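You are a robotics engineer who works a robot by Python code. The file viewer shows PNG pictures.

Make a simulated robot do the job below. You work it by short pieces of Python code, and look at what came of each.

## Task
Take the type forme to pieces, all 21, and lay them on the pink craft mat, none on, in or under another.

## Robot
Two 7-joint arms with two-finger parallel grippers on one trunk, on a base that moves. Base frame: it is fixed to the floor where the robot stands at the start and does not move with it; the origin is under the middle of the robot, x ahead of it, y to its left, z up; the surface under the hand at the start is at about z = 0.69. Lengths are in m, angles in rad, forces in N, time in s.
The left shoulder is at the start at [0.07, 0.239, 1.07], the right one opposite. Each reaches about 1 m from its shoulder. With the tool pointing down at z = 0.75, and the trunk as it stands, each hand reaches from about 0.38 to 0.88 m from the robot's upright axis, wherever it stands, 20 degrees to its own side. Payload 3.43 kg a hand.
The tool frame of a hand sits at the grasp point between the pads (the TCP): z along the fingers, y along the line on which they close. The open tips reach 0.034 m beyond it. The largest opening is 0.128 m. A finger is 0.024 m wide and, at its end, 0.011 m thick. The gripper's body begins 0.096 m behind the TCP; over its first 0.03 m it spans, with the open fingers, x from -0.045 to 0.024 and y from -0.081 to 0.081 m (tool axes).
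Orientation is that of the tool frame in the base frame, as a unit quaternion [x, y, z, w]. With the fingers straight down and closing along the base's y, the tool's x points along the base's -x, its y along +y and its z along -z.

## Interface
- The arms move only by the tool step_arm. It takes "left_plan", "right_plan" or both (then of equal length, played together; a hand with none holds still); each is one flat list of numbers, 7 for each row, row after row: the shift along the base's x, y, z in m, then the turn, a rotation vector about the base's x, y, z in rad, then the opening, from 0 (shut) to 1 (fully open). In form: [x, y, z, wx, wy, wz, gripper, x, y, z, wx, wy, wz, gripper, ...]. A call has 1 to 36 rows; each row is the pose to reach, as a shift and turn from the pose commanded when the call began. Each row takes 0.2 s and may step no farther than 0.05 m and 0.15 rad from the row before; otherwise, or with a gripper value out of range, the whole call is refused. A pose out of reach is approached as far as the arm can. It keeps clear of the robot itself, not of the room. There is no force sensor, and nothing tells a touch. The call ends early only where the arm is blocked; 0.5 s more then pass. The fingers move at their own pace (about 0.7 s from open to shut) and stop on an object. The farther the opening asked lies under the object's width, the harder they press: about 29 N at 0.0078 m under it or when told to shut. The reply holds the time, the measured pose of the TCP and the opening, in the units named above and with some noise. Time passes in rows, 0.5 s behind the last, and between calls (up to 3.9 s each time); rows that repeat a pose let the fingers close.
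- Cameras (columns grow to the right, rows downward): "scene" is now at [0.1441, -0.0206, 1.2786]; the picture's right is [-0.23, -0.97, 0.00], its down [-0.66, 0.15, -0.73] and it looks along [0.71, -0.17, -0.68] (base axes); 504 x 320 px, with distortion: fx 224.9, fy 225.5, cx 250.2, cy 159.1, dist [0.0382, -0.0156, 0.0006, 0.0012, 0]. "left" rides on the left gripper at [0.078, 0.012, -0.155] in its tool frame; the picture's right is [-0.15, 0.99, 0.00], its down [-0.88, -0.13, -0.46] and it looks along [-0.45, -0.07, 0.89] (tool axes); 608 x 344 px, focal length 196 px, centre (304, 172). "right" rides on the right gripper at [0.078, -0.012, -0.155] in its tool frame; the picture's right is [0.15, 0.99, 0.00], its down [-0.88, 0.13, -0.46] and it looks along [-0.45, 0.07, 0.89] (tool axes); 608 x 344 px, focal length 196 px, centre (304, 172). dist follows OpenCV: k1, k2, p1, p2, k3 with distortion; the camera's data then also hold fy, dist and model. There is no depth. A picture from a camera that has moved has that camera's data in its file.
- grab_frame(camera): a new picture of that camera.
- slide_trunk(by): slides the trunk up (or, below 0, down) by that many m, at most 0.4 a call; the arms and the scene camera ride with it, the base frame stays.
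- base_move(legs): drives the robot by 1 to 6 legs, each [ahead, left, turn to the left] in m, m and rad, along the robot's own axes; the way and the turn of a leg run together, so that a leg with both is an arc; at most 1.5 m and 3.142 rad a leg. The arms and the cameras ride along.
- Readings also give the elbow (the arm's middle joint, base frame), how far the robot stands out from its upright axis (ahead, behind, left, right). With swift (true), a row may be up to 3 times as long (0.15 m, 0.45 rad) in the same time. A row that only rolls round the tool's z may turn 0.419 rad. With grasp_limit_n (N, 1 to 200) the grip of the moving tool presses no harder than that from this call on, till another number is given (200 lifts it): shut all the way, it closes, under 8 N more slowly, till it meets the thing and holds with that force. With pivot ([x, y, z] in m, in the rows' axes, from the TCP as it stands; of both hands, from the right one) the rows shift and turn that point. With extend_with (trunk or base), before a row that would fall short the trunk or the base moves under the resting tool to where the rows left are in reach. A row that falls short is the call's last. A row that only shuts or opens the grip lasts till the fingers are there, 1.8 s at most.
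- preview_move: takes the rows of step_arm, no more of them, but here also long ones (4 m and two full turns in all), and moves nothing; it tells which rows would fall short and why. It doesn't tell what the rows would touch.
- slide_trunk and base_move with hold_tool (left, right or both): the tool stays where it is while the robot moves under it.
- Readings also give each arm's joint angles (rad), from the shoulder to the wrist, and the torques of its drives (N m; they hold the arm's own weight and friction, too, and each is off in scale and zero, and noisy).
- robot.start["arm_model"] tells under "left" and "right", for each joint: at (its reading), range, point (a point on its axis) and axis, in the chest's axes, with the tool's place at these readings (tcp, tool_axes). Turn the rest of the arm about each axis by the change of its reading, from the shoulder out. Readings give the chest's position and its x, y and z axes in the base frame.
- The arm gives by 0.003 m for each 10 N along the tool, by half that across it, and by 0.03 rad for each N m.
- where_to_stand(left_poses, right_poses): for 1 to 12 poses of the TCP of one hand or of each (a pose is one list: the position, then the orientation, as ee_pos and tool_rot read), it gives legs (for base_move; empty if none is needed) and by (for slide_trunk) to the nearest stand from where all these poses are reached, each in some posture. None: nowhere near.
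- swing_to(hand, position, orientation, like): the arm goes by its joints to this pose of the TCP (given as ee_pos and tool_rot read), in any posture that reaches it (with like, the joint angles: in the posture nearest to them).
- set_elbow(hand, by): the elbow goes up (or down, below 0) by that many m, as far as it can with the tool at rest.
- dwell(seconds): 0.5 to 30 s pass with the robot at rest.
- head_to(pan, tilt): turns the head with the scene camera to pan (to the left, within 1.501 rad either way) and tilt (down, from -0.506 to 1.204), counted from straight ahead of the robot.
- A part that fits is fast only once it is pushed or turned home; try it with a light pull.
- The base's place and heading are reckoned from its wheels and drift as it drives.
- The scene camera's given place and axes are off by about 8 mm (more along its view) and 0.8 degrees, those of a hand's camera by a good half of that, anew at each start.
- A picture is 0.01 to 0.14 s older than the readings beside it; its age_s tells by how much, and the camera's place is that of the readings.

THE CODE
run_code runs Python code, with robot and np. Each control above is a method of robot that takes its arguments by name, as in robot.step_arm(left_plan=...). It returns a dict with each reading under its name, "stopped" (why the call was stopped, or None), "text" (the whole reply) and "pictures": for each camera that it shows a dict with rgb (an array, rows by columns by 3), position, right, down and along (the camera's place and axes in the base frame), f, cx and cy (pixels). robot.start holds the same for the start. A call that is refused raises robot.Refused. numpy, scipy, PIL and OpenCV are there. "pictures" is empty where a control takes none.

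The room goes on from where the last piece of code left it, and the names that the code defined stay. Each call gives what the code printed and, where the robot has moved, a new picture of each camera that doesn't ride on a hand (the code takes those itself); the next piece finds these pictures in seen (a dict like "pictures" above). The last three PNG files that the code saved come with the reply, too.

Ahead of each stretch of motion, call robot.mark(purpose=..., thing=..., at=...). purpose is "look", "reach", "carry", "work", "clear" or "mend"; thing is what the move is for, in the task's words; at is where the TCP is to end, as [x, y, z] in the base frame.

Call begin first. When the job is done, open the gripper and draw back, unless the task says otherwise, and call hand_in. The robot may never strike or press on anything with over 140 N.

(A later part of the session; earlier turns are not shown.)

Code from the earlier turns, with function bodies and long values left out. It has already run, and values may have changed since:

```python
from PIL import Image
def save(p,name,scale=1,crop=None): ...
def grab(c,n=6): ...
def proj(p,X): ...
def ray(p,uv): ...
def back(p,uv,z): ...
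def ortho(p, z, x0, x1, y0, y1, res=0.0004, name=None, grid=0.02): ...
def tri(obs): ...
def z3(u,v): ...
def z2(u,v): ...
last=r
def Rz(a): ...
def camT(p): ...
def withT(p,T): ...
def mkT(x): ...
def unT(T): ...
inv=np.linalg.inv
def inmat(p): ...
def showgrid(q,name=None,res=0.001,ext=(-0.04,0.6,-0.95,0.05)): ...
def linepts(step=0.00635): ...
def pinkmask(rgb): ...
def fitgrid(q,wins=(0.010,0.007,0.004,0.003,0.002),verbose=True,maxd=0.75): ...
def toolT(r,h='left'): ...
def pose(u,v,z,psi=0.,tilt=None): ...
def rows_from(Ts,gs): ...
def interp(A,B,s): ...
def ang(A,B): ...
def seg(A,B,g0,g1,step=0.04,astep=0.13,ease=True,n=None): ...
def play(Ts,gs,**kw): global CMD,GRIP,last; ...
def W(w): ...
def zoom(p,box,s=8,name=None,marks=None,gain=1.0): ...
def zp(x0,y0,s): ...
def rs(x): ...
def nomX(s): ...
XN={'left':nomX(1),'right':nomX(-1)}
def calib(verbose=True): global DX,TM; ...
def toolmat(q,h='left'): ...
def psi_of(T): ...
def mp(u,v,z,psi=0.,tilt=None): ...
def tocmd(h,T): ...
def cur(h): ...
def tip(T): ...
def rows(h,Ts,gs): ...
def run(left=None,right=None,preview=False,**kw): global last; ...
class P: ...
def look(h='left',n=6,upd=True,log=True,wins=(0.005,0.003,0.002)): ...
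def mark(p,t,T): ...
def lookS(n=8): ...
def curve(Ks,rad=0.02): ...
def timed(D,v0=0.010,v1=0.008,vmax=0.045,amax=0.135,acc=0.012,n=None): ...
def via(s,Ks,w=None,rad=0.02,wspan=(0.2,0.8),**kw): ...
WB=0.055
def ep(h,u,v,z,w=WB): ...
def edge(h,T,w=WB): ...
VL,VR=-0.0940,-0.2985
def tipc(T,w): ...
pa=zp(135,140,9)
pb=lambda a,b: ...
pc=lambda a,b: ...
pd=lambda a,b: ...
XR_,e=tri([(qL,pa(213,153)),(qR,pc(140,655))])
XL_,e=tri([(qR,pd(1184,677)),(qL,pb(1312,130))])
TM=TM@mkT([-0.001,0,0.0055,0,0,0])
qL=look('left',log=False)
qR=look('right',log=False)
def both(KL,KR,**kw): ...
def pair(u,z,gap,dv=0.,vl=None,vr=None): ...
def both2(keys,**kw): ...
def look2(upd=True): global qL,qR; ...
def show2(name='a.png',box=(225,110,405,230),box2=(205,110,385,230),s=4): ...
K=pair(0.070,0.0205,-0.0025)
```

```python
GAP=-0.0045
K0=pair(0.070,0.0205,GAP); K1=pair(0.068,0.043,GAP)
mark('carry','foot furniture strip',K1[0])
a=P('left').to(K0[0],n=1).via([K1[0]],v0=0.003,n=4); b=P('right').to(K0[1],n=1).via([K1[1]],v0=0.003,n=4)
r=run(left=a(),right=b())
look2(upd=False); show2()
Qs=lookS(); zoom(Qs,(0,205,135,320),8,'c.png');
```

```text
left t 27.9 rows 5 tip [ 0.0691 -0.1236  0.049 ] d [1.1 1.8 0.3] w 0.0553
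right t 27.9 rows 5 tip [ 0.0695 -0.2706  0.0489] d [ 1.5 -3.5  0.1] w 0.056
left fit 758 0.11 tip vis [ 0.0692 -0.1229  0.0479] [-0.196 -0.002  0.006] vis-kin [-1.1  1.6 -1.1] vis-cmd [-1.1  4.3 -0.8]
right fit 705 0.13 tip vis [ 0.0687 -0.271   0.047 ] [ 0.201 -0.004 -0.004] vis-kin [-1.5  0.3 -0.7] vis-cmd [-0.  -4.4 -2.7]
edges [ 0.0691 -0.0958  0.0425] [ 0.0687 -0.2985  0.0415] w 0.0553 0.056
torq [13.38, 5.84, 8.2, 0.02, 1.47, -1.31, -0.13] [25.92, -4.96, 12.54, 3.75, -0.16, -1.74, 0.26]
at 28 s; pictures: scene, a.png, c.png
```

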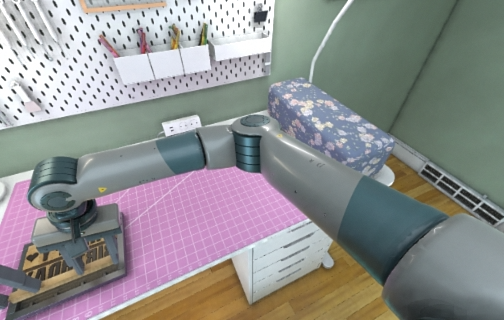

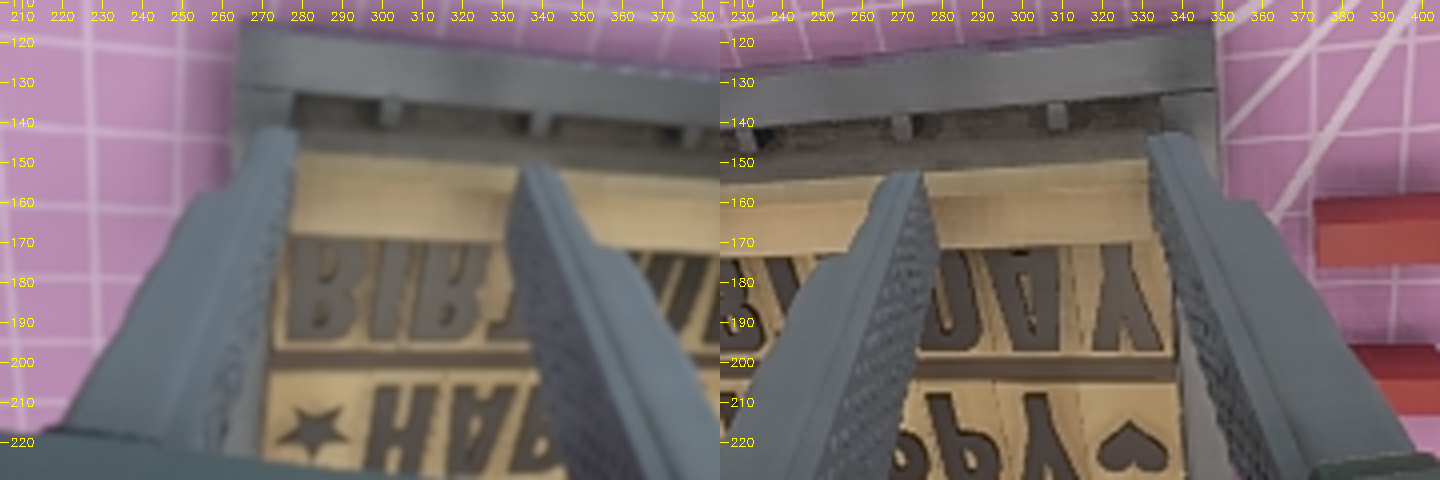

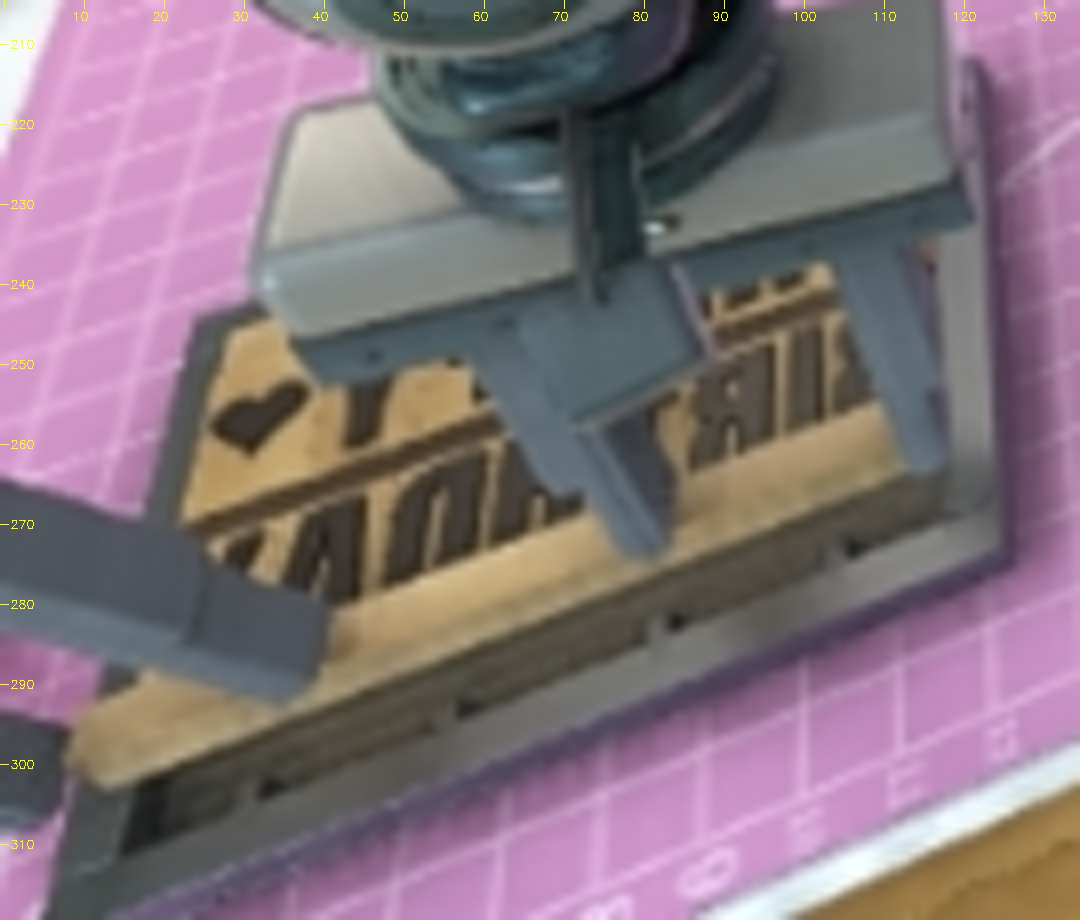

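```python
K1=pair(0.063,0.045,GAP,dv=-0.02); K2=pair(0.063,0.045,GAP,dv=-0.26); K3=pair(0.063,0.024,GAP,dv=-0.26)
pl=both2([K1,K2,K3],rad=[0.01,(0.012,0.012)],v0=0.005,v1=0.004,vmax=0.028,acc=0.008)
t=run(**pl,preview=True); assert 'every row' in t
mark('carry','foot furniture strip',pair(0.063,0.0155,GAP,dv=-0.26)[0])
r=run(**pl)
look2(upd=False); show2()
```

```text
every row is in reach
left t 31.2 rows 14 tip [ 0.0659 -0.3822  0.0321] d [2.9 3.2 2.4] w 0.0555
right t 31.2 rows 14 tip [ 0.0633 -0.5299  0.032 ] d [ 0.3 -2.8  2.2] w 0.0564
left fit 907 0.12 tip vis [ 0.0639 -0.384   0.0301] [-0.193 -0.001  0.007] vis-kin [-0.3 -1.2 -1.7] vis-cmd [-1.4  3.2  0.4]
right fit 864 0.11 tip vis [ 0.0629 -0.5321  0.0304] [ 0.203 -0.004 -0.004] vis-kin [-1.2 -2.8 -1.5] vis-cmd [-0.9 -5.5 -0.4]
edges [ 0.0637 -0.3567  0.0247] [ 0.0628 -0.5597  0.0247] w 0.0555 0.0564
torq [23.1, -0.37, 9.33, -0.79, -0.15, -2.07, -0.04] [26.09, -3.24, 11.32, 4.39, 0.15, -2.1, 0.33]
at 31 s; pictures: scene, a.png
```

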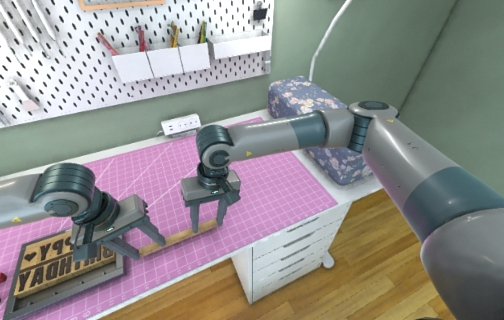

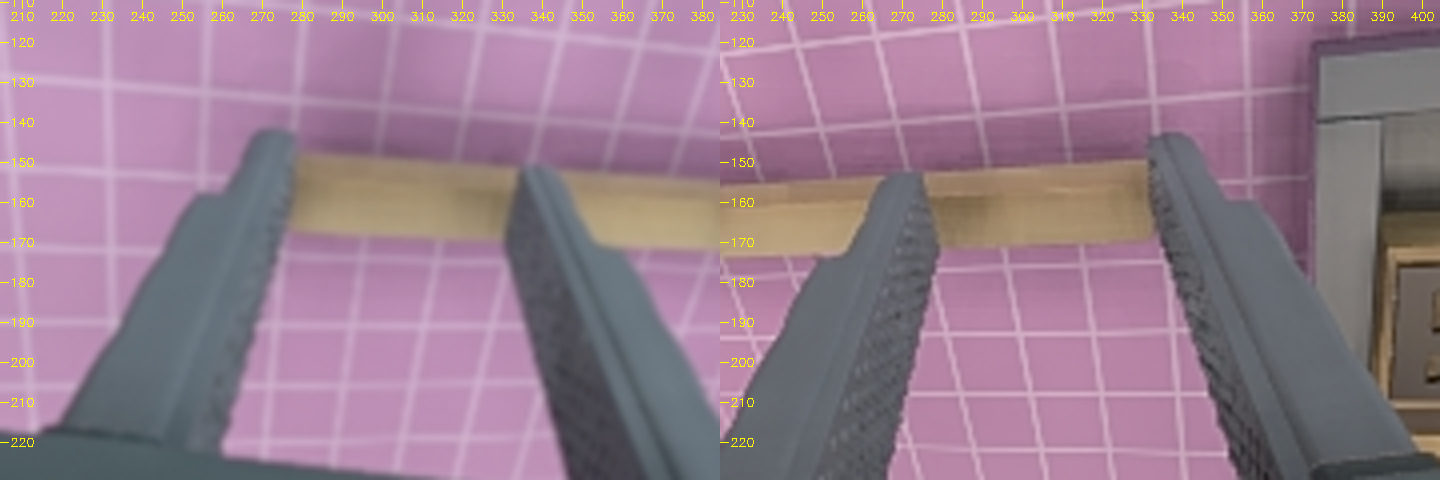

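```python
K=pair(0.063,0.0148,GAP,dv=-0.26)
r=run(**both2([K],n=2))
look2(upd=False)
K1=pair(0.063,0.0155,0.005,dv=-0.26); K2=pair(0.063,0.042,0.006,dv=-0.26); K3=pair(0.1105,0.042,0.005); K4=pair(0.1105,0.033,0.004)
mark('clear','foot furniture strip',K1[0])
r=run(**both2([K1],n=2))
mark('reach','BIRTHDAY line of type',K4[0])
r=run(**both2([K2,K3,K4],rad=[(0.012,0.02),(0.02,0.008)],v0=0.012))
look2(); show2()
Qs=lookS(); ortho(Qs,0.02,-0.02,0.3,-0.6,-0.05,res=0.0005,name='c.png');
```

```text
left t 32.1 rows 2 tip [ 0.0644 -0.3817  0.0217] d [1.4 3.7 1.2] w 0.0551
right t 32.1 rows 2 tip [ 0.0632 -0.531   0.0213] d [ 0.2 -3.9  0.7] w 0.056
left fit 852 0.12 tip vis [ 0.0637 -0.3844  0.0207] [-0.195 -0.001  0.007] vis-kin [-0.6  0.5 -1.6] vis-cmd [-1.6  2.8  0.3]
right fit 806 0.11 tip vis [ 0.0624 -0.5327  0.0202] [0.202 0.002 0.001] vis-kin [-2.1 -2.9 -2.5] vis-cmd [-1.4 -6.1 -1.4]
edges [ 0.0635 -0.3574  0.0154] [ 0.0624 -0.5602  0.0145] w 0.0551 0.056
torq [22.72, 0.51, 9.13, -0.57, -0.15, -1.92, -0.06] [26.72, -2.54, 10.78, 3.91, 0.05, -1.87, 0.28]
left t 32.9 rows 2 tip [ 0.0645 -0.3772  0.0236] d [ 1.5 -1.3  2.4] w 0.054
right t 32.9 rows 2 tip [ 0.0623 -0.5372  0.0234] d [-0.7 -0.6  2.1] w 0.0549
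left t 35.7 rows 11 tip [ 0.1103 -0.1168  0.0389] d [-0.2  0.1  0.2] w 0.054
right t 35.7 rows 11 tip [ 0.1076 -0.2751  0.0402] d [-2.9  0.5  1.5] w 0.0549
left fit 818 0.12 tip vis [ 0.1106 -0.1169  0.0383] [-0.209 -0.001  0.003] vis-kin [-0.8 -0.5 -1.9] vis-cmd [-2.2  1.8 -0.3]
right fit 679 0.15 tip vis [ 0.1086 -0.2753  0.0384] [0.212 0.005 0.003] vis-kin [-0.4 -0.3 -1. ] vis-cmd [-2.7 -0.2 -1.3]
edges [ 0.1105 -0.0905  0.0327] [ 0.1087 -0.3022  0.0327] w 0.054 0.0549
torq [13.97, 5.99, 8.24, -2.6, 0.22, 0.0, -0.09] [27.0, -1.07, 9.88, 3.19, -0.28, -0.01, 0.35]
at 36 s; pictures: scene, a.png, c.png
```

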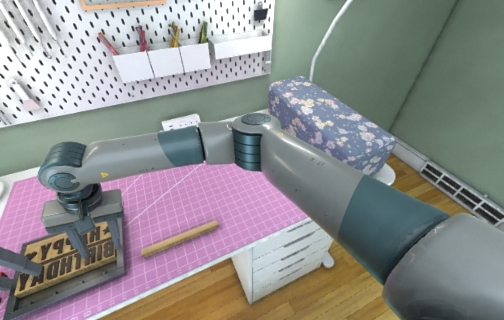

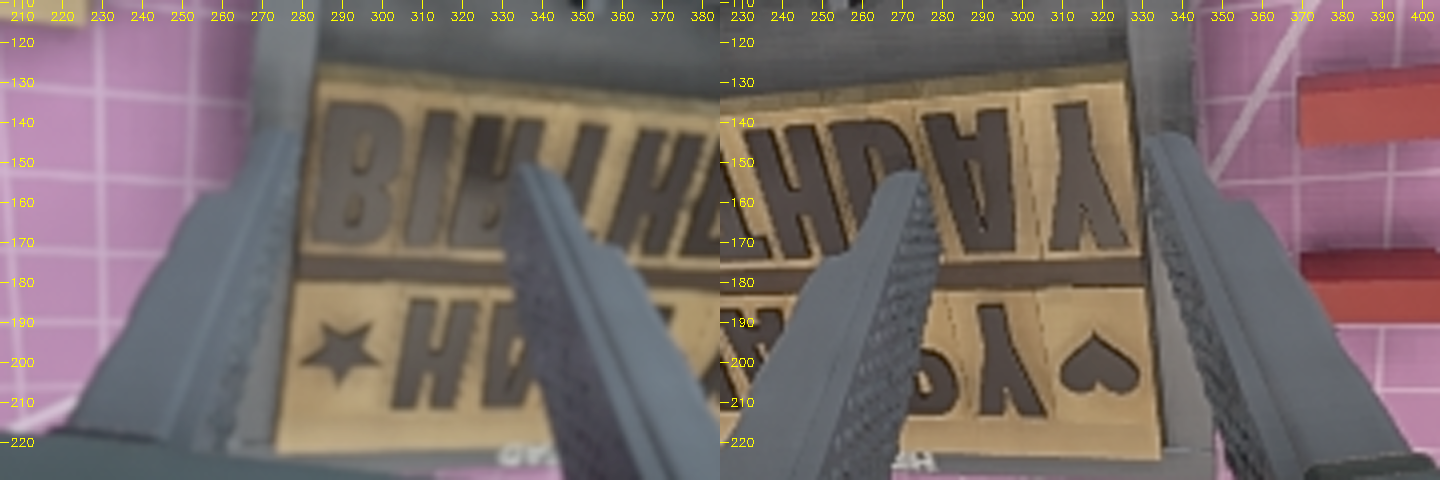

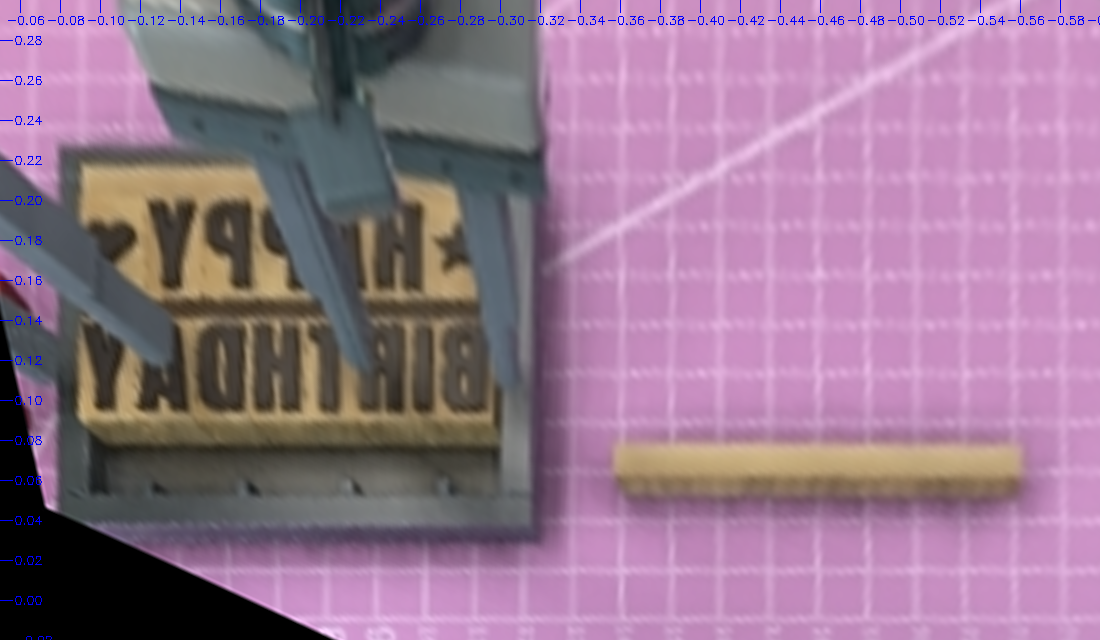

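```python
K0=pair(0.1105,0.0208,0.003); K1=pair(0.1105,0.0210,-0.004)
mark('reach','BIRTHDAY line of type',K1[0])
a=P('left').to(K0[0],n=2).to(K1[0],n=2); b=P('right').to(K0[1],n=2).to(K1[1],n=2)
r=run(left=a(),right=b())
look2(upd=False); show2('b.png')
K2=pair(0.0900,0.0212,-0.004)
mark('work','BIRTHDAY line of type',K2[0])
r=run(left=P('left').to(K2[0],n=4)(),right=P('right').to(K2[1],n=4)())
look2(upd=False); show2()
Qs=lookS(); ortho(Qs,0.0257,0.02,0.24,-0.33,-0.05,res=0.00025,name='c.png',grid=0.01);
```

```text
left t 36.9 rows 4 tip [ 0.1117 -0.1229  0.0278] d [1.2 2.  1. ] w 0.0547
right t 36.9 rows 4 tip [ 0.1116 -0.2692  0.0284] d [ 1.1 -1.6  1.6] w 0.0558
left fit 716 0.12 tip vis [ 0.1117 -0.1228  0.0265] [-0.204 -0.     0.005] vis-kin [ 0.1 -0.6 -2.3] vis-cmd [-1.   3.9 -0.5]
right fit 626 0.16 tip vis [ 0.1119 -0.2698  0.0263] [ 0.205 -0.005 -0.005] vis-kin [-0.9  0.3 -2.3] vis-cmd [-1.3 -2.4 -1.7]
edges [ 0.1116 -0.096   0.021 ] [ 0.1118 -0.2971  0.0207] w 0.0547 0.0558
torq [15.66, 3.68, 8.95, -0.52, 0.87, -0.71, 0.02] [26.75, -4.31, 10.91, 2.9, -0.19, -1.09, 0.34]
left t 38.0 rows 4 tip [ 0.0931 -0.1232  0.0279] d [3.1 1.7 1. ] w 0.0548
right t 38.0 rows 4 tip [ 0.0926 -0.2692  0.0295] d [ 2.6 -1.6  2.6] w 0.0559
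left fit 648 0.12 tip vis [ 0.0925 -0.1235  0.0268] [-0.199 -0.004  0.005] vis-kin [ 0.1 -0.4 -1.1] vis-cmd [ 0.3  3.1 -0.4]
right fit 613 0.14 tip vis [ 0.0928 -0.2697  0.0266] [ 0.2   -0.006 -0.006] vis-kin [ 0.5  0.1 -2.3] vis-cmd [ 0.1 -2.3 -1.7]
edges [ 0.0923 -0.0967  0.0214] [ 0.0927 -0.297   0.021 ] w 0.0548 0.0559
torq [13.32, 4.54, 8.32, 0.25, 1.1, -1.01, 0.01] [25.17, -4.11, 11.62, 3.61, -0.04, -1.26, 0.41]
at 38 s; pictures: scene, b.png, a.png, c.png
```

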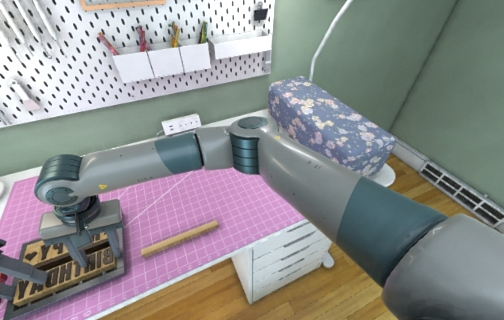

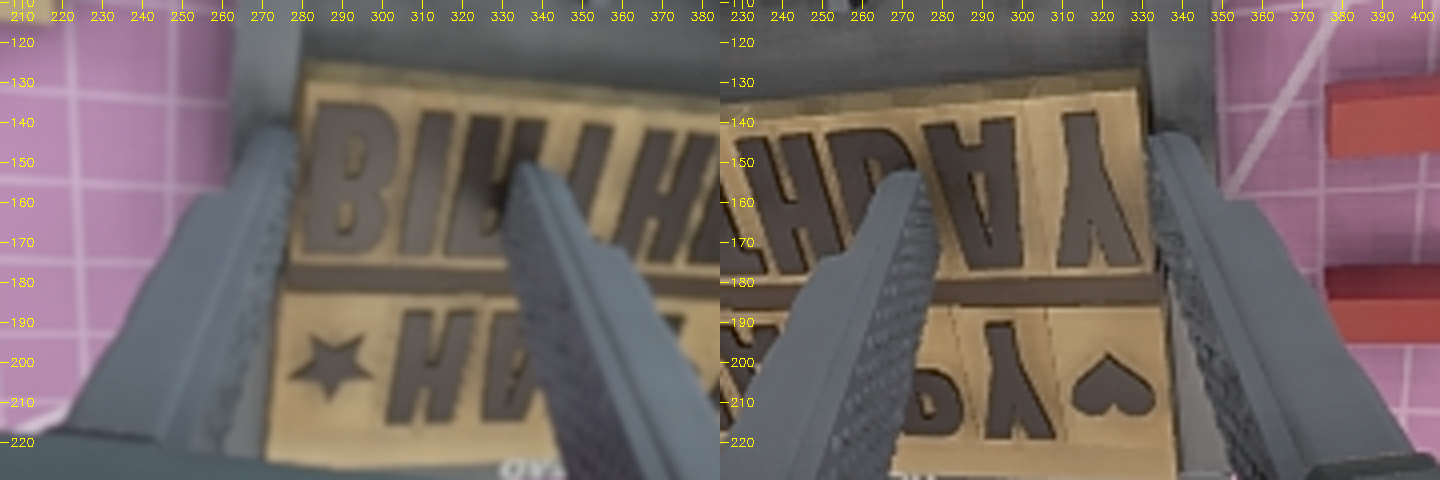

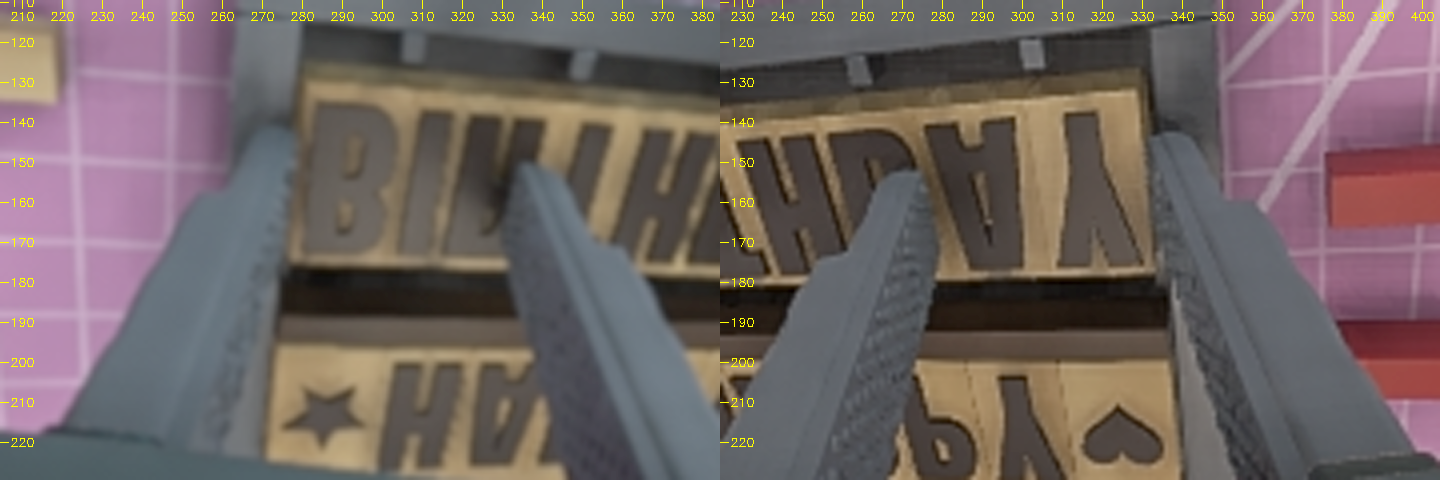

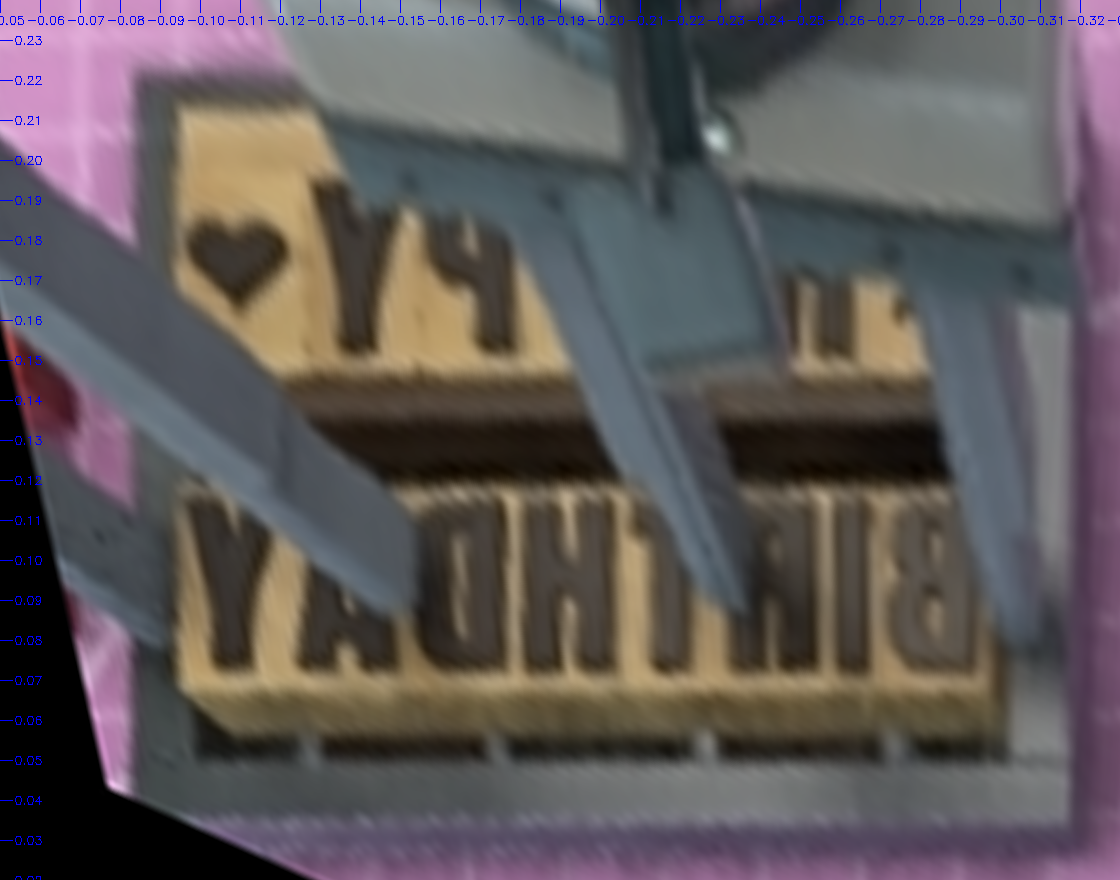

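```python
K2=pair(0.0865,0.0212,-0.004); K3=pair(0.0875,0.0218,0.004); K4=pair(0.1305,0.0218,0.0035)
r=run(left=P('left').to(K2[0],n=1).grip(WB,1)(),right=P('right').to(K2[1],n=1).grip(WB,1)())
mark('clear','BIRTHDAY line of type',K3[0])
r=run(left=P('left').to(K3[0],n=2)(),right=P('right').to(K3[1],n=2)())
mark('reach','reglet',K4[0])
r=run(left=P('left').to(K4[0],n=4)(),right=P('right').to(K4[1],n=4)())
look2(); show2()
Image.fromarray(np.hstack([ortho(qL,0.0255,0.05,0.22,-0.2,-0.07,res=0.0002,grid=0.01),ortho(qR,0.0255,0.05,0.22,-0.32,-0.19,res=0.0002,grid=0.01)])).save('b.png')
```

```text
left t 38.5 rows 2 tip [ 0.0878 -0.1238  0.0277] d [1.3 1.1 0.8] w 0.0548
right t 38.5 rows 2 tip [ 0.0897 -0.27    0.0282] d [ 3.2 -2.4  1.3] w 0.0558
left t 39.3 rows 2 tip [ 0.0873 -0.1162  0.0305] d [-0.2  0.7  2.9] w 0.0541
right t 39.3 rows 2 tip [ 0.0894 -0.2767  0.029 ] d [ 1.9 -1.1  1.5] w 0.0551
left t 40.5 rows 4 tip [ 0.1326 -0.1176  0.0294] d [ 2.1 -0.2  1.8] w 0.0541
right t 40.5 rows 4 tip [ 0.1313 -0.276   0.0303] d [ 0.8 -0.9  2.8] w 0.0551
left fit 804 0.12 tip vis [ 0.1315 -0.1181  0.028 ] [-0.209  0.001  0.004] vis-kin [-2.3 -1.3 -2.6] vis-cmd [-1.2  1.1  0.1]
right fit 640 0.17 tip vis [ 0.1312 -0.2755  0.0276] [ 0.209 -0.003 -0.003] vis-kin [-0.4  0.3 -1.2] vis-cmd [-2.  -0.6 -1.3]
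edges [ 0.1314 -0.0916  0.0224] [ 0.1311 -0.3024  0.0218] w 0.0541 0.0551
torq [14.94, 6.08, 8.83, -2.49, 0.25, 0.01, -0.1] [27.72, -1.22, 9.68, 2.65, -0.23, 0.1, 0.41]
at 40 s; pictures: scene, a.png, b.png
```

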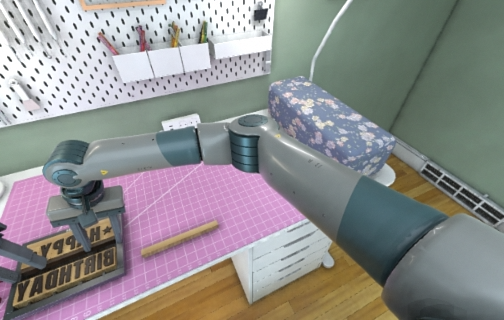

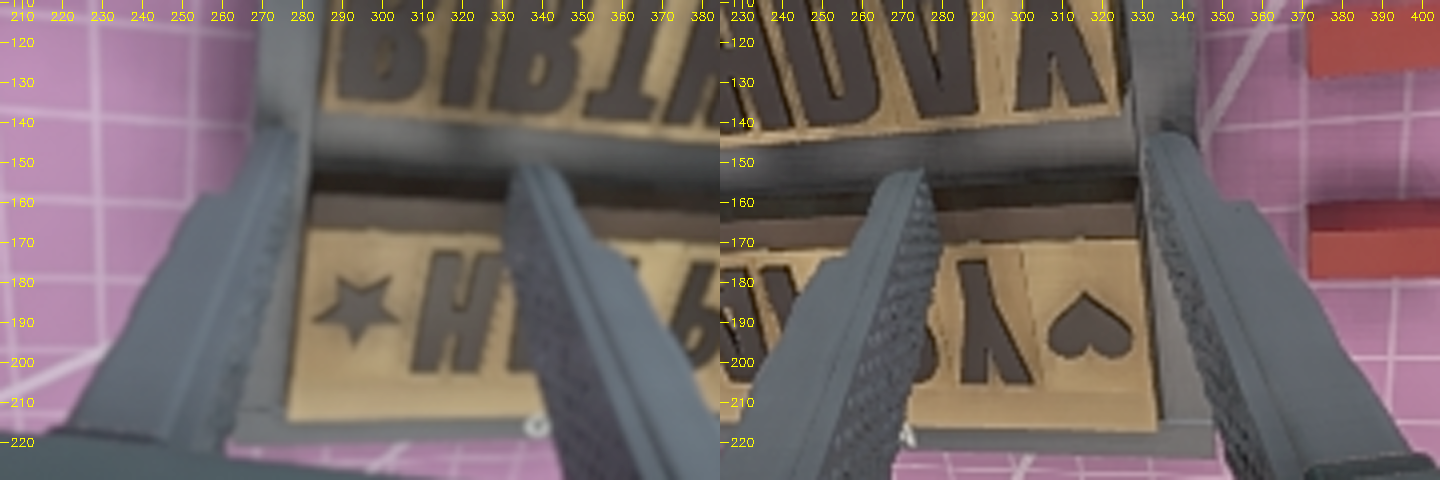

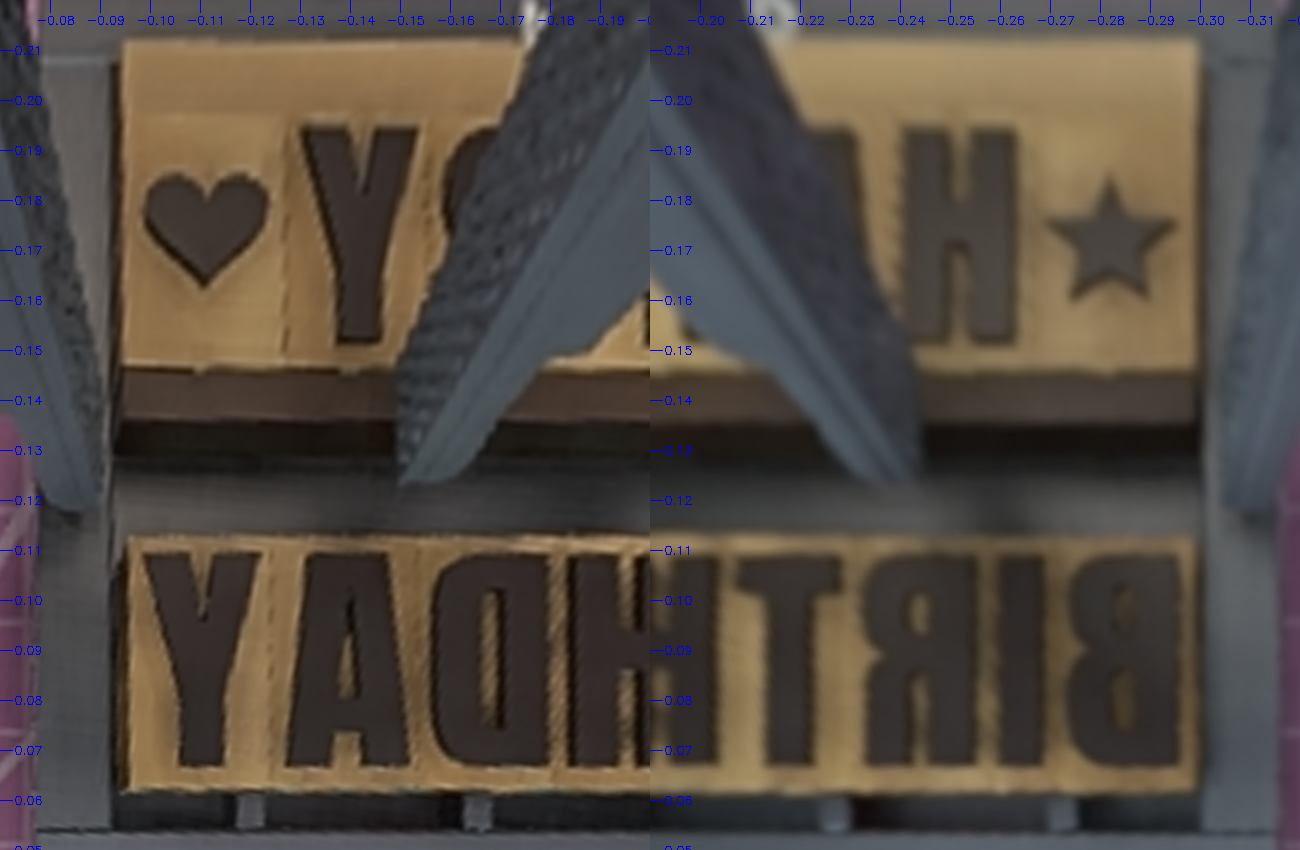

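```python
K0=pair(0.1308,0.0205,0.001); K1=pair(0.1308,0.0205,-0.0042); K2=pair(0.1265,0.044,-0.0042)
mark('reach','reglet',K1[0])
r=run(left=P('left').to(K0[0],n=1).to(K1[0],n=2)(),right=P('right').to(K0[1],n=1).to(K1[1],n=2)())
look2(upd=False)
mark('carry','reglet',K2[0])
r=run(left=P('left').via([K2[0]],v0=0.003,n=4)(),right=P('right').via([K2[1]],v0=0.003,n=4)())
look2(upd=False); show2()
Qs=lookS(); zoom(Qs,(0,205,135,320),8,'c.png');
```

```text
left t 41.3 rows 3 tip [ 0.1303 -0.1212  0.0269] d [-0.5  3.9  0.7] w 0.0553
right t 41.3 rows 3 tip [ 0.1329 -0.2715  0.0279] d [ 2.1 -4.1  1.7] w 0.056
left fit 779 0.12 tip vis [ 0.1316 -0.122   0.0256] [-0.201  0.001 -0.002] vis-kin [-1.8 -1.7 -2.1] vis-cmd [-0.4  4.2 -0.4]
right fit 630 0.17 tip vis [ 0.1323 -0.2705  0.0263] [ 0.201 -0.004  0.002] vis-kin [ 0.3  0.2 -1.6] vis-cmd [-0.6 -3.7 -1.2]
edges [ 0.1317 -0.0949  0.0201] [ 0.1323 -0.298   0.0207] w 0.0553 0.056
torq [16.59, 2.67, 9.6, 0.1, 1.37, -1.1, -0.1] [26.45, -5.37, 11.51, 3.82, 0.26, -1.5, 0.33]
left t 42.6 rows 4 tip [ 0.1278 -0.1237  0.0513] d [1.3 1.4 1.6] w 0.0557
right t 42.6 rows 4 tip [ 0.1297 -0.2703  0.0501] d [ 3.2 -2.9  0.3] w 0.0562
left fit 933 0.12 tip vis [ 0.1275 -0.1225  0.0493] [-0.197 -0.    -0.001] vis-kin [-0.5 -0.1 -1.9] vis-cmd [-0.3  3.7 -0.3]
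right fit 754 0.16 tip vis [ 0.1295 -0.2707  0.0479] [ 0.204 -0.004 -0.002] vis-kin [-0.   0.  -1.7] vis-cmd [ 0.9 -3.9 -3.1]
edges [ 0.1275 -0.0952  0.0438] [ 0.1294 -0.2982  0.0422] w 0.0557 0.0562
torq [16.29, 1.79, 9.29, -0.52, 1.6, -1.19, -0.07] [27.62, -5.02, 11.39, 4.13, 0.23, -1.79, 0.37]
at 43 s; pictures: scene, a.png, c.png
```

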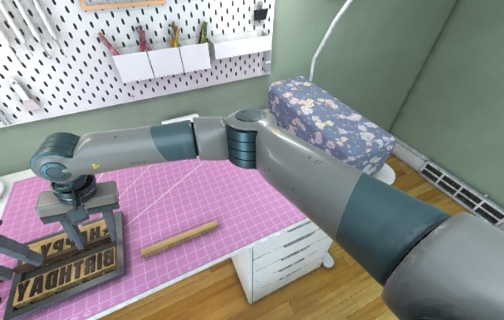

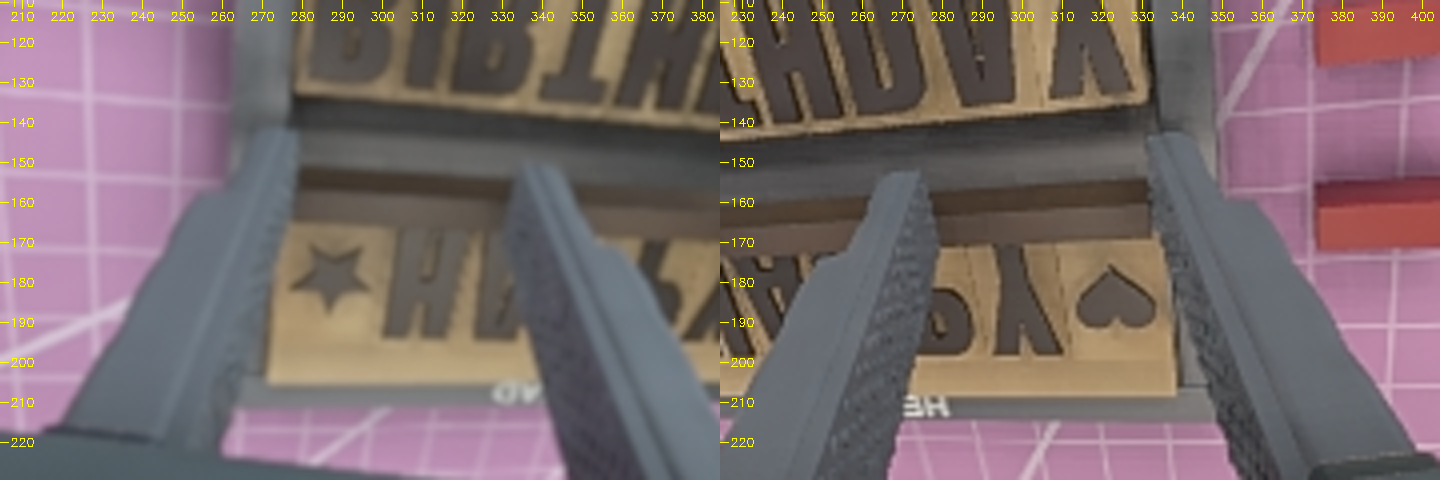

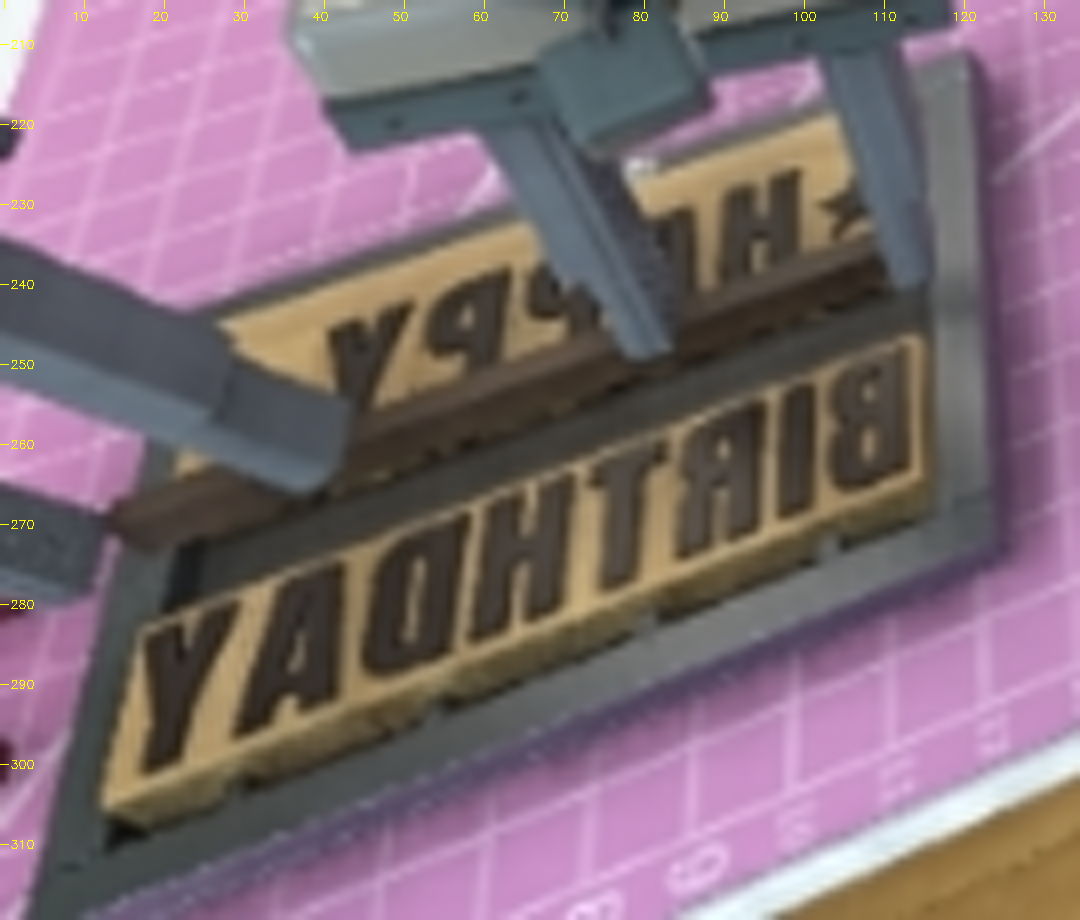

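```python
GAP=-0.0042
K1=pair(0.124,0.047,GAP,dv=-0.02); K2=pair(0.115,0.047,GAP,dv=-0.26); K3=pair(0.115,0.0152,GAP,dv=-0.26)
pl=both2([K1,K2,K3],rad=[0.01,(0.012,0.012)],v0=0.005,v1=0.002,vmax=0.028,acc=0.008)
t=run(**pl,preview=True); assert 'every row' in t
mark('carry','reglet',K3[0])
r=run(**pl)
look2(upd=False); show2()
```

```text
every row is in reach
left t 46.2 rows 15 tip [ 0.1148 -0.3816  0.0219] d [-0.2  3.5  1. ] w 0.0552
right t 46.2 rows 15 tip [ 0.1162 -0.53    0.0229] d [ 1.2 -2.6  2. ] w 0.0562
left fit 1014 0.14 tip vis [ 0.1147 -0.3836  0.0206] [-0.199  0.002 -0.003] vis-kin [-0.9 -1.2 -1.2] vis-cmd [-1.5  2.6 -0.1]
right fit 956 0.12 tip vis [ 0.1165 -0.5324  0.0204] [ 0.206 -0.001 -0.003] vis-kin [-0.3 -0.8 -1.9] vis-cmd [-0.6 -5.6 -1.8]
edges [ 0.1148 -0.3565  0.0152] [ 0.1164 -0.5599  0.0147] w 0.0552 0.0562
torq [23.78, -0.12, 9.38, -0.59, 0.13, -1.7, -0.07] [27.59, -2.05, 11.63, 4.02, 0.28, -1.45, 0.33]
at 46 s; pictures: scene, a.png
```

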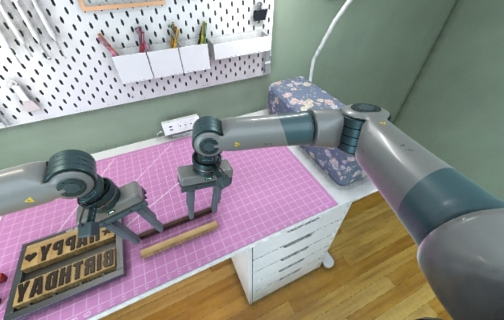

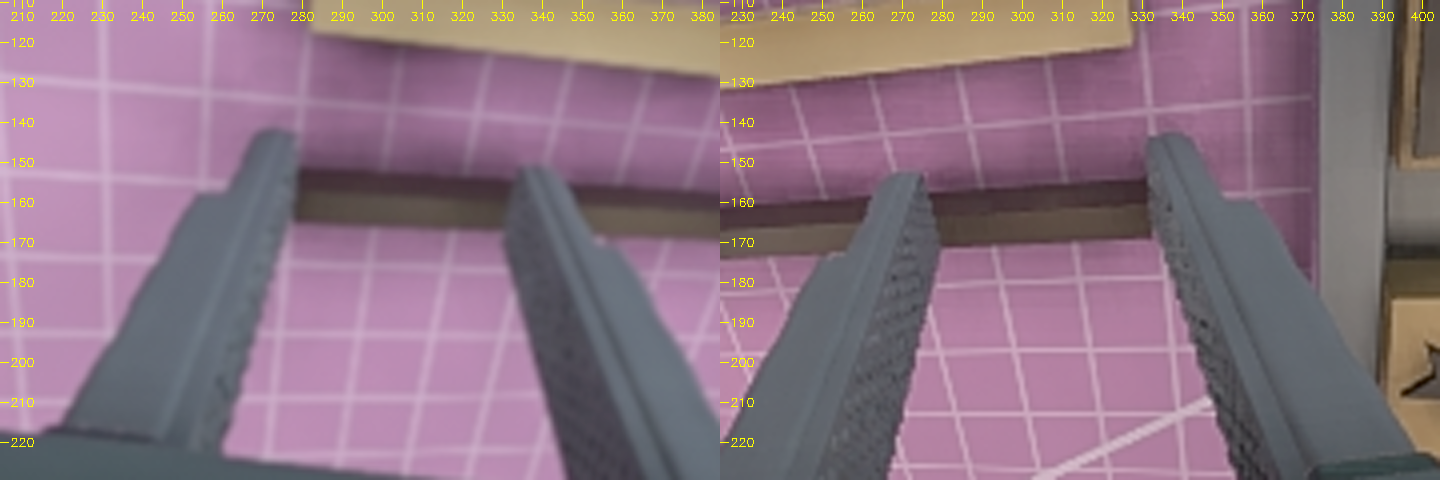

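```python
K1=pair(0.115,0.0158,0.005,dv=-0.26); K2=pair(0.115,0.043,0.006,dv=-0.26); K3=pair(0.2115,0.043,0.005); K4=pair(0.2115,0.033,0.004)
mark('clear','reglet',K1[0])
r=run(**both2([K1],n=2))
pl=both2([K2,K3,K4],rad=[(0.012,0.02),(0.02,0.008)],v0=0.012)
t=run(**pl,preview=True); assert 'every row' in t
mark('reach','head furniture strip',K4[0])
r=run(**pl)
look2(); show2(); print(r['right_joint angles'],r['trunk travel left (down, up)'])
Image.fromarray(np.hstack([ortho(qL,0.0255,0.10,0.25,-0.2,-0.07,res=0.0002,grid=0.01),ortho(qR,0.0255,0.10,0.25,-0.32,-0.19,res=0.0002,grid=0.01)])).save('b.png')
```

```text
left t 46.9 rows 2 tip [ 0.1142 -0.3758  0.022 ] d [-0.8  0.1  0.5] w 0.0542
right t 46.9 rows 2 tip [ 0.116  -0.5374  0.0223] d [ 1.  -0.8  0.8] w 0.055
every row is in reach
left t 49.7 rows 11 tip [ 0.2124 -0.1169  0.0394] d [0.9 0.  0.7] w 0.0542
right t 49.7 rows 11 tip [ 0.2121 -0.2765  0.0409] d [ 0.6 -0.9  2.1] w 0.055
left fit 997 0.11 tip vis [ 0.2125 -0.1168  0.0387] [-0.21   0.002 -0.005] vis-kin [-0.2  1.2 -1.8] vis-cmd [-0.2  1.2  0.2]
right fit 742 0.19 tip vis [ 0.2129 -0.2769  0.0391] [ 0.216 -0.001  0.001] vis-kin [-1.5 -0.4 -1.4] vis-cmd [-0.6 -1.9 -0.9]
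edges [ 0.2126 -0.0903  0.0331] [ 0.213  -0.3037  0.0332] w 0.0542 0.055
torq [18.88, 6.72, 8.87, -1.99, 0.21, 0.05, 0.01] [28.58, -1.1, 8.01, 3.13, -0.16, -0.04, 0.35]
[1.393, -0.314, -1.51, 1.021, -1.684, 1.379, -2.026] [-0.554, 0.386]
at 50 s; pictures: scene, a.png, b.png
```

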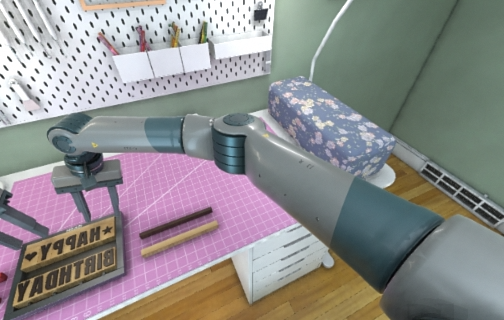

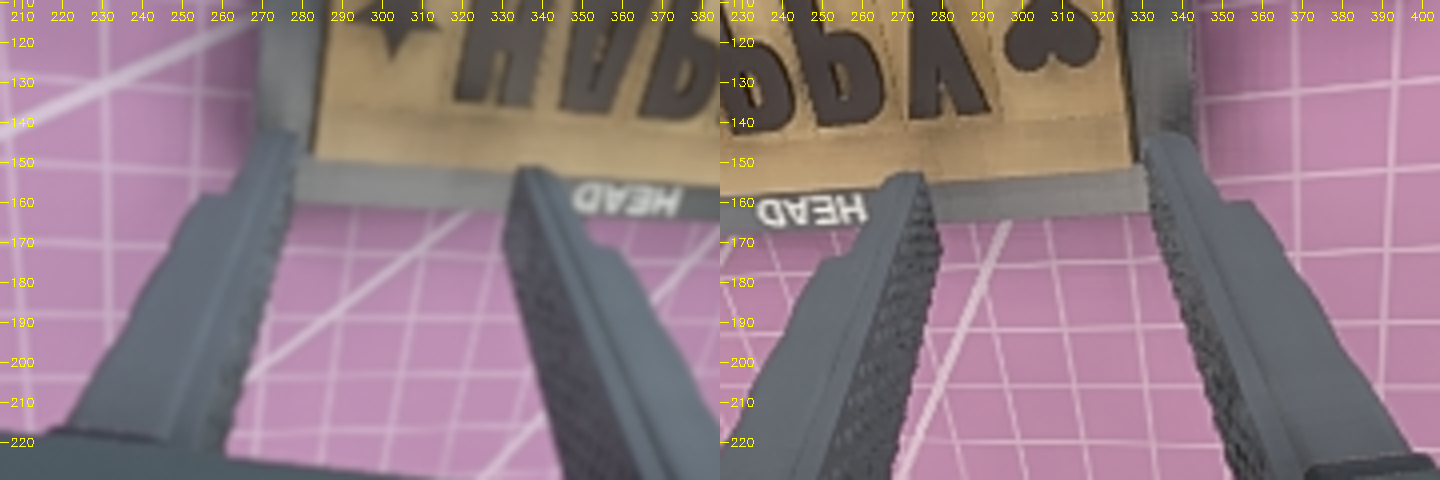

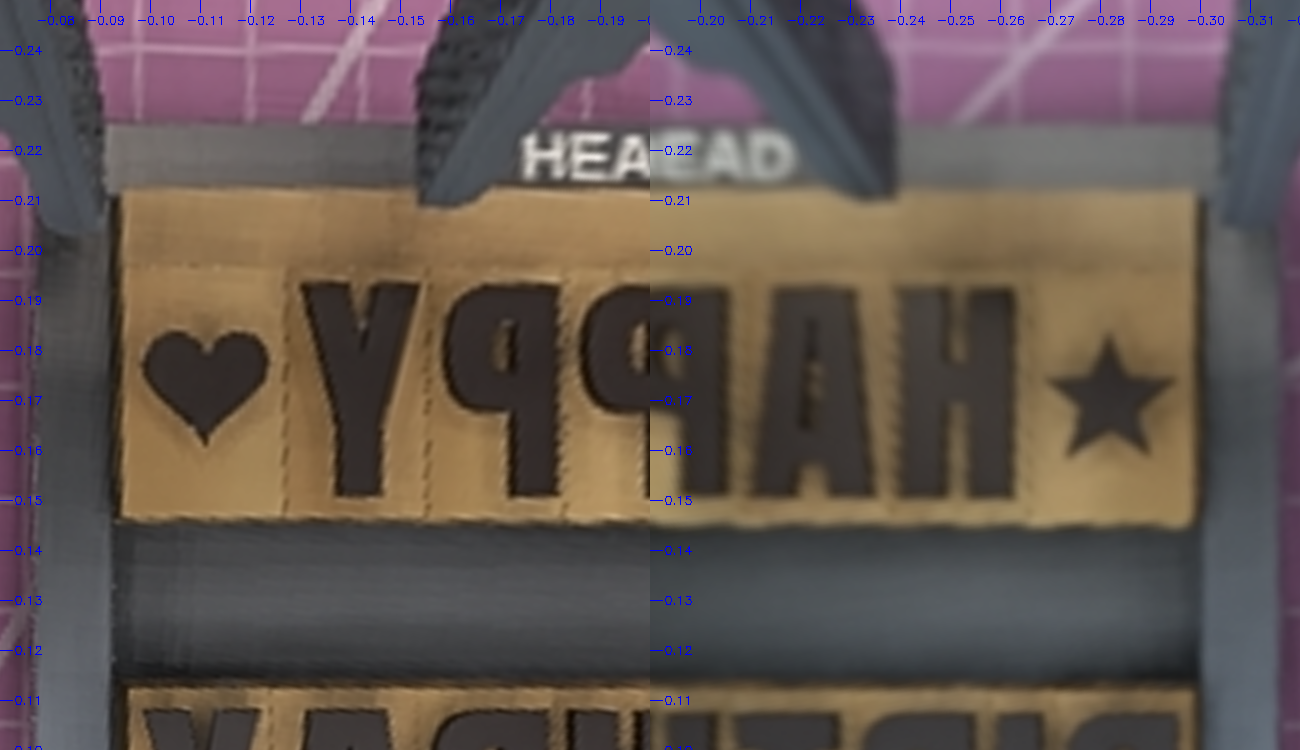

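```python
K0=pair(0.2112,0.0205,0.003); K1=pair(0.2112,0.0205,-0.0042); K2=pair(0.2102,0.046,-0.0042)
mark('reach','head furniture strip',K1[0])
r=run(left=P('left').to(K0[0],n=2).to(K1[0],n=2)(),right=P('right').to(K0[1],n=2).to(K1[1],n=2)())
look2(upd=False)
eL=edge('left',qL['tool'],last['left_width']); eR=edge('right',qR['tool'],last['right_width'])
assert eL[0]>0.2095 and eR[0]>0.2095 and max(eL[2],eR[2])<0.022
mark('carry','head furniture strip',K2[0])
r=run(left=P('left').via([K2[0]],v0=0.003,n=4)(),right=P('right').via([K2[1]],v0=0.003,n=4)())
look2(upd=False); show2()
Qs=lookS(); zoom(Qs,(0,195,135,320),8,'c.png');
```

```text
left t 50.9 rows 4 tip [ 0.2093 -0.1203  0.0273] d [-1.9  4.8  1.1] w 0.0552
right t 50.9 rows 4 tip [ 0.2125 -0.2686  0.0265] d [ 1.3 -1.2  0.3] w 0.0563
left fit 838 0.12 tip vis [ 0.2103 -0.1218  0.0256] [-0.201  0.001  0.006] vis-kin [ 0.9  0.5 -1.7] vis-cmd [-1.1  4.5 -0.4]
right fit 650 0.2 tip vis [ 0.2117 -0.27    0.0249] [ 0.199  0.002 -0.002] vis-kin [-0.3 -0.8 -0.8] vis-cmd [-0.1 -4.5 -2.3]
edges [ 0.2101 -0.0947  0.0201] [ 0.2116 -0.2976  0.0193] w 0.0552 0.0563
torq [19.77, 1.08, 9.26, 0.41, 1.76, -0.99, 0.05] [28.42, -6.98, 10.31, 4.66, 0.76, -1.77, 0.27]
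left t 52.1 rows 4 tip [ 0.2088 -0.1251  0.0529] d [-1.4  0.   1.1] w 0.0539
right t 52.1 rows 4 tip [ 0.2099 -0.267   0.0523] d [-0.3  0.4  0.5] w 0.055
left fit 1027 0.12 tip vis [ 0.2096 -0.1251  0.0519] [-0.203 -0.     0.003] vis-kin [ 1.   0.3 -1.1] vis-cmd [-0.8  1.1  0.3]
right fit 791 0.19 tip vis [ 0.2098 -0.2674  0.0508] [0.2   0.003 0.002] vis-kin [-0.3 -0.4 -1.8] vis-cmd [-1.  -1.8 -1.8]
edges [ 0.2096 -0.0987  0.0465] [ 0.2098 -0.2943  0.0453] w 0.0539 0.055
torq [18.98, 6.13, 9.3, -2.9, 0.34, 0.04, -0.04] [27.86, -0.24, 8.77, 3.26, -0.02, 0.07, 0.4]
at 52 s; pictures: scene, a.png, c.png
```

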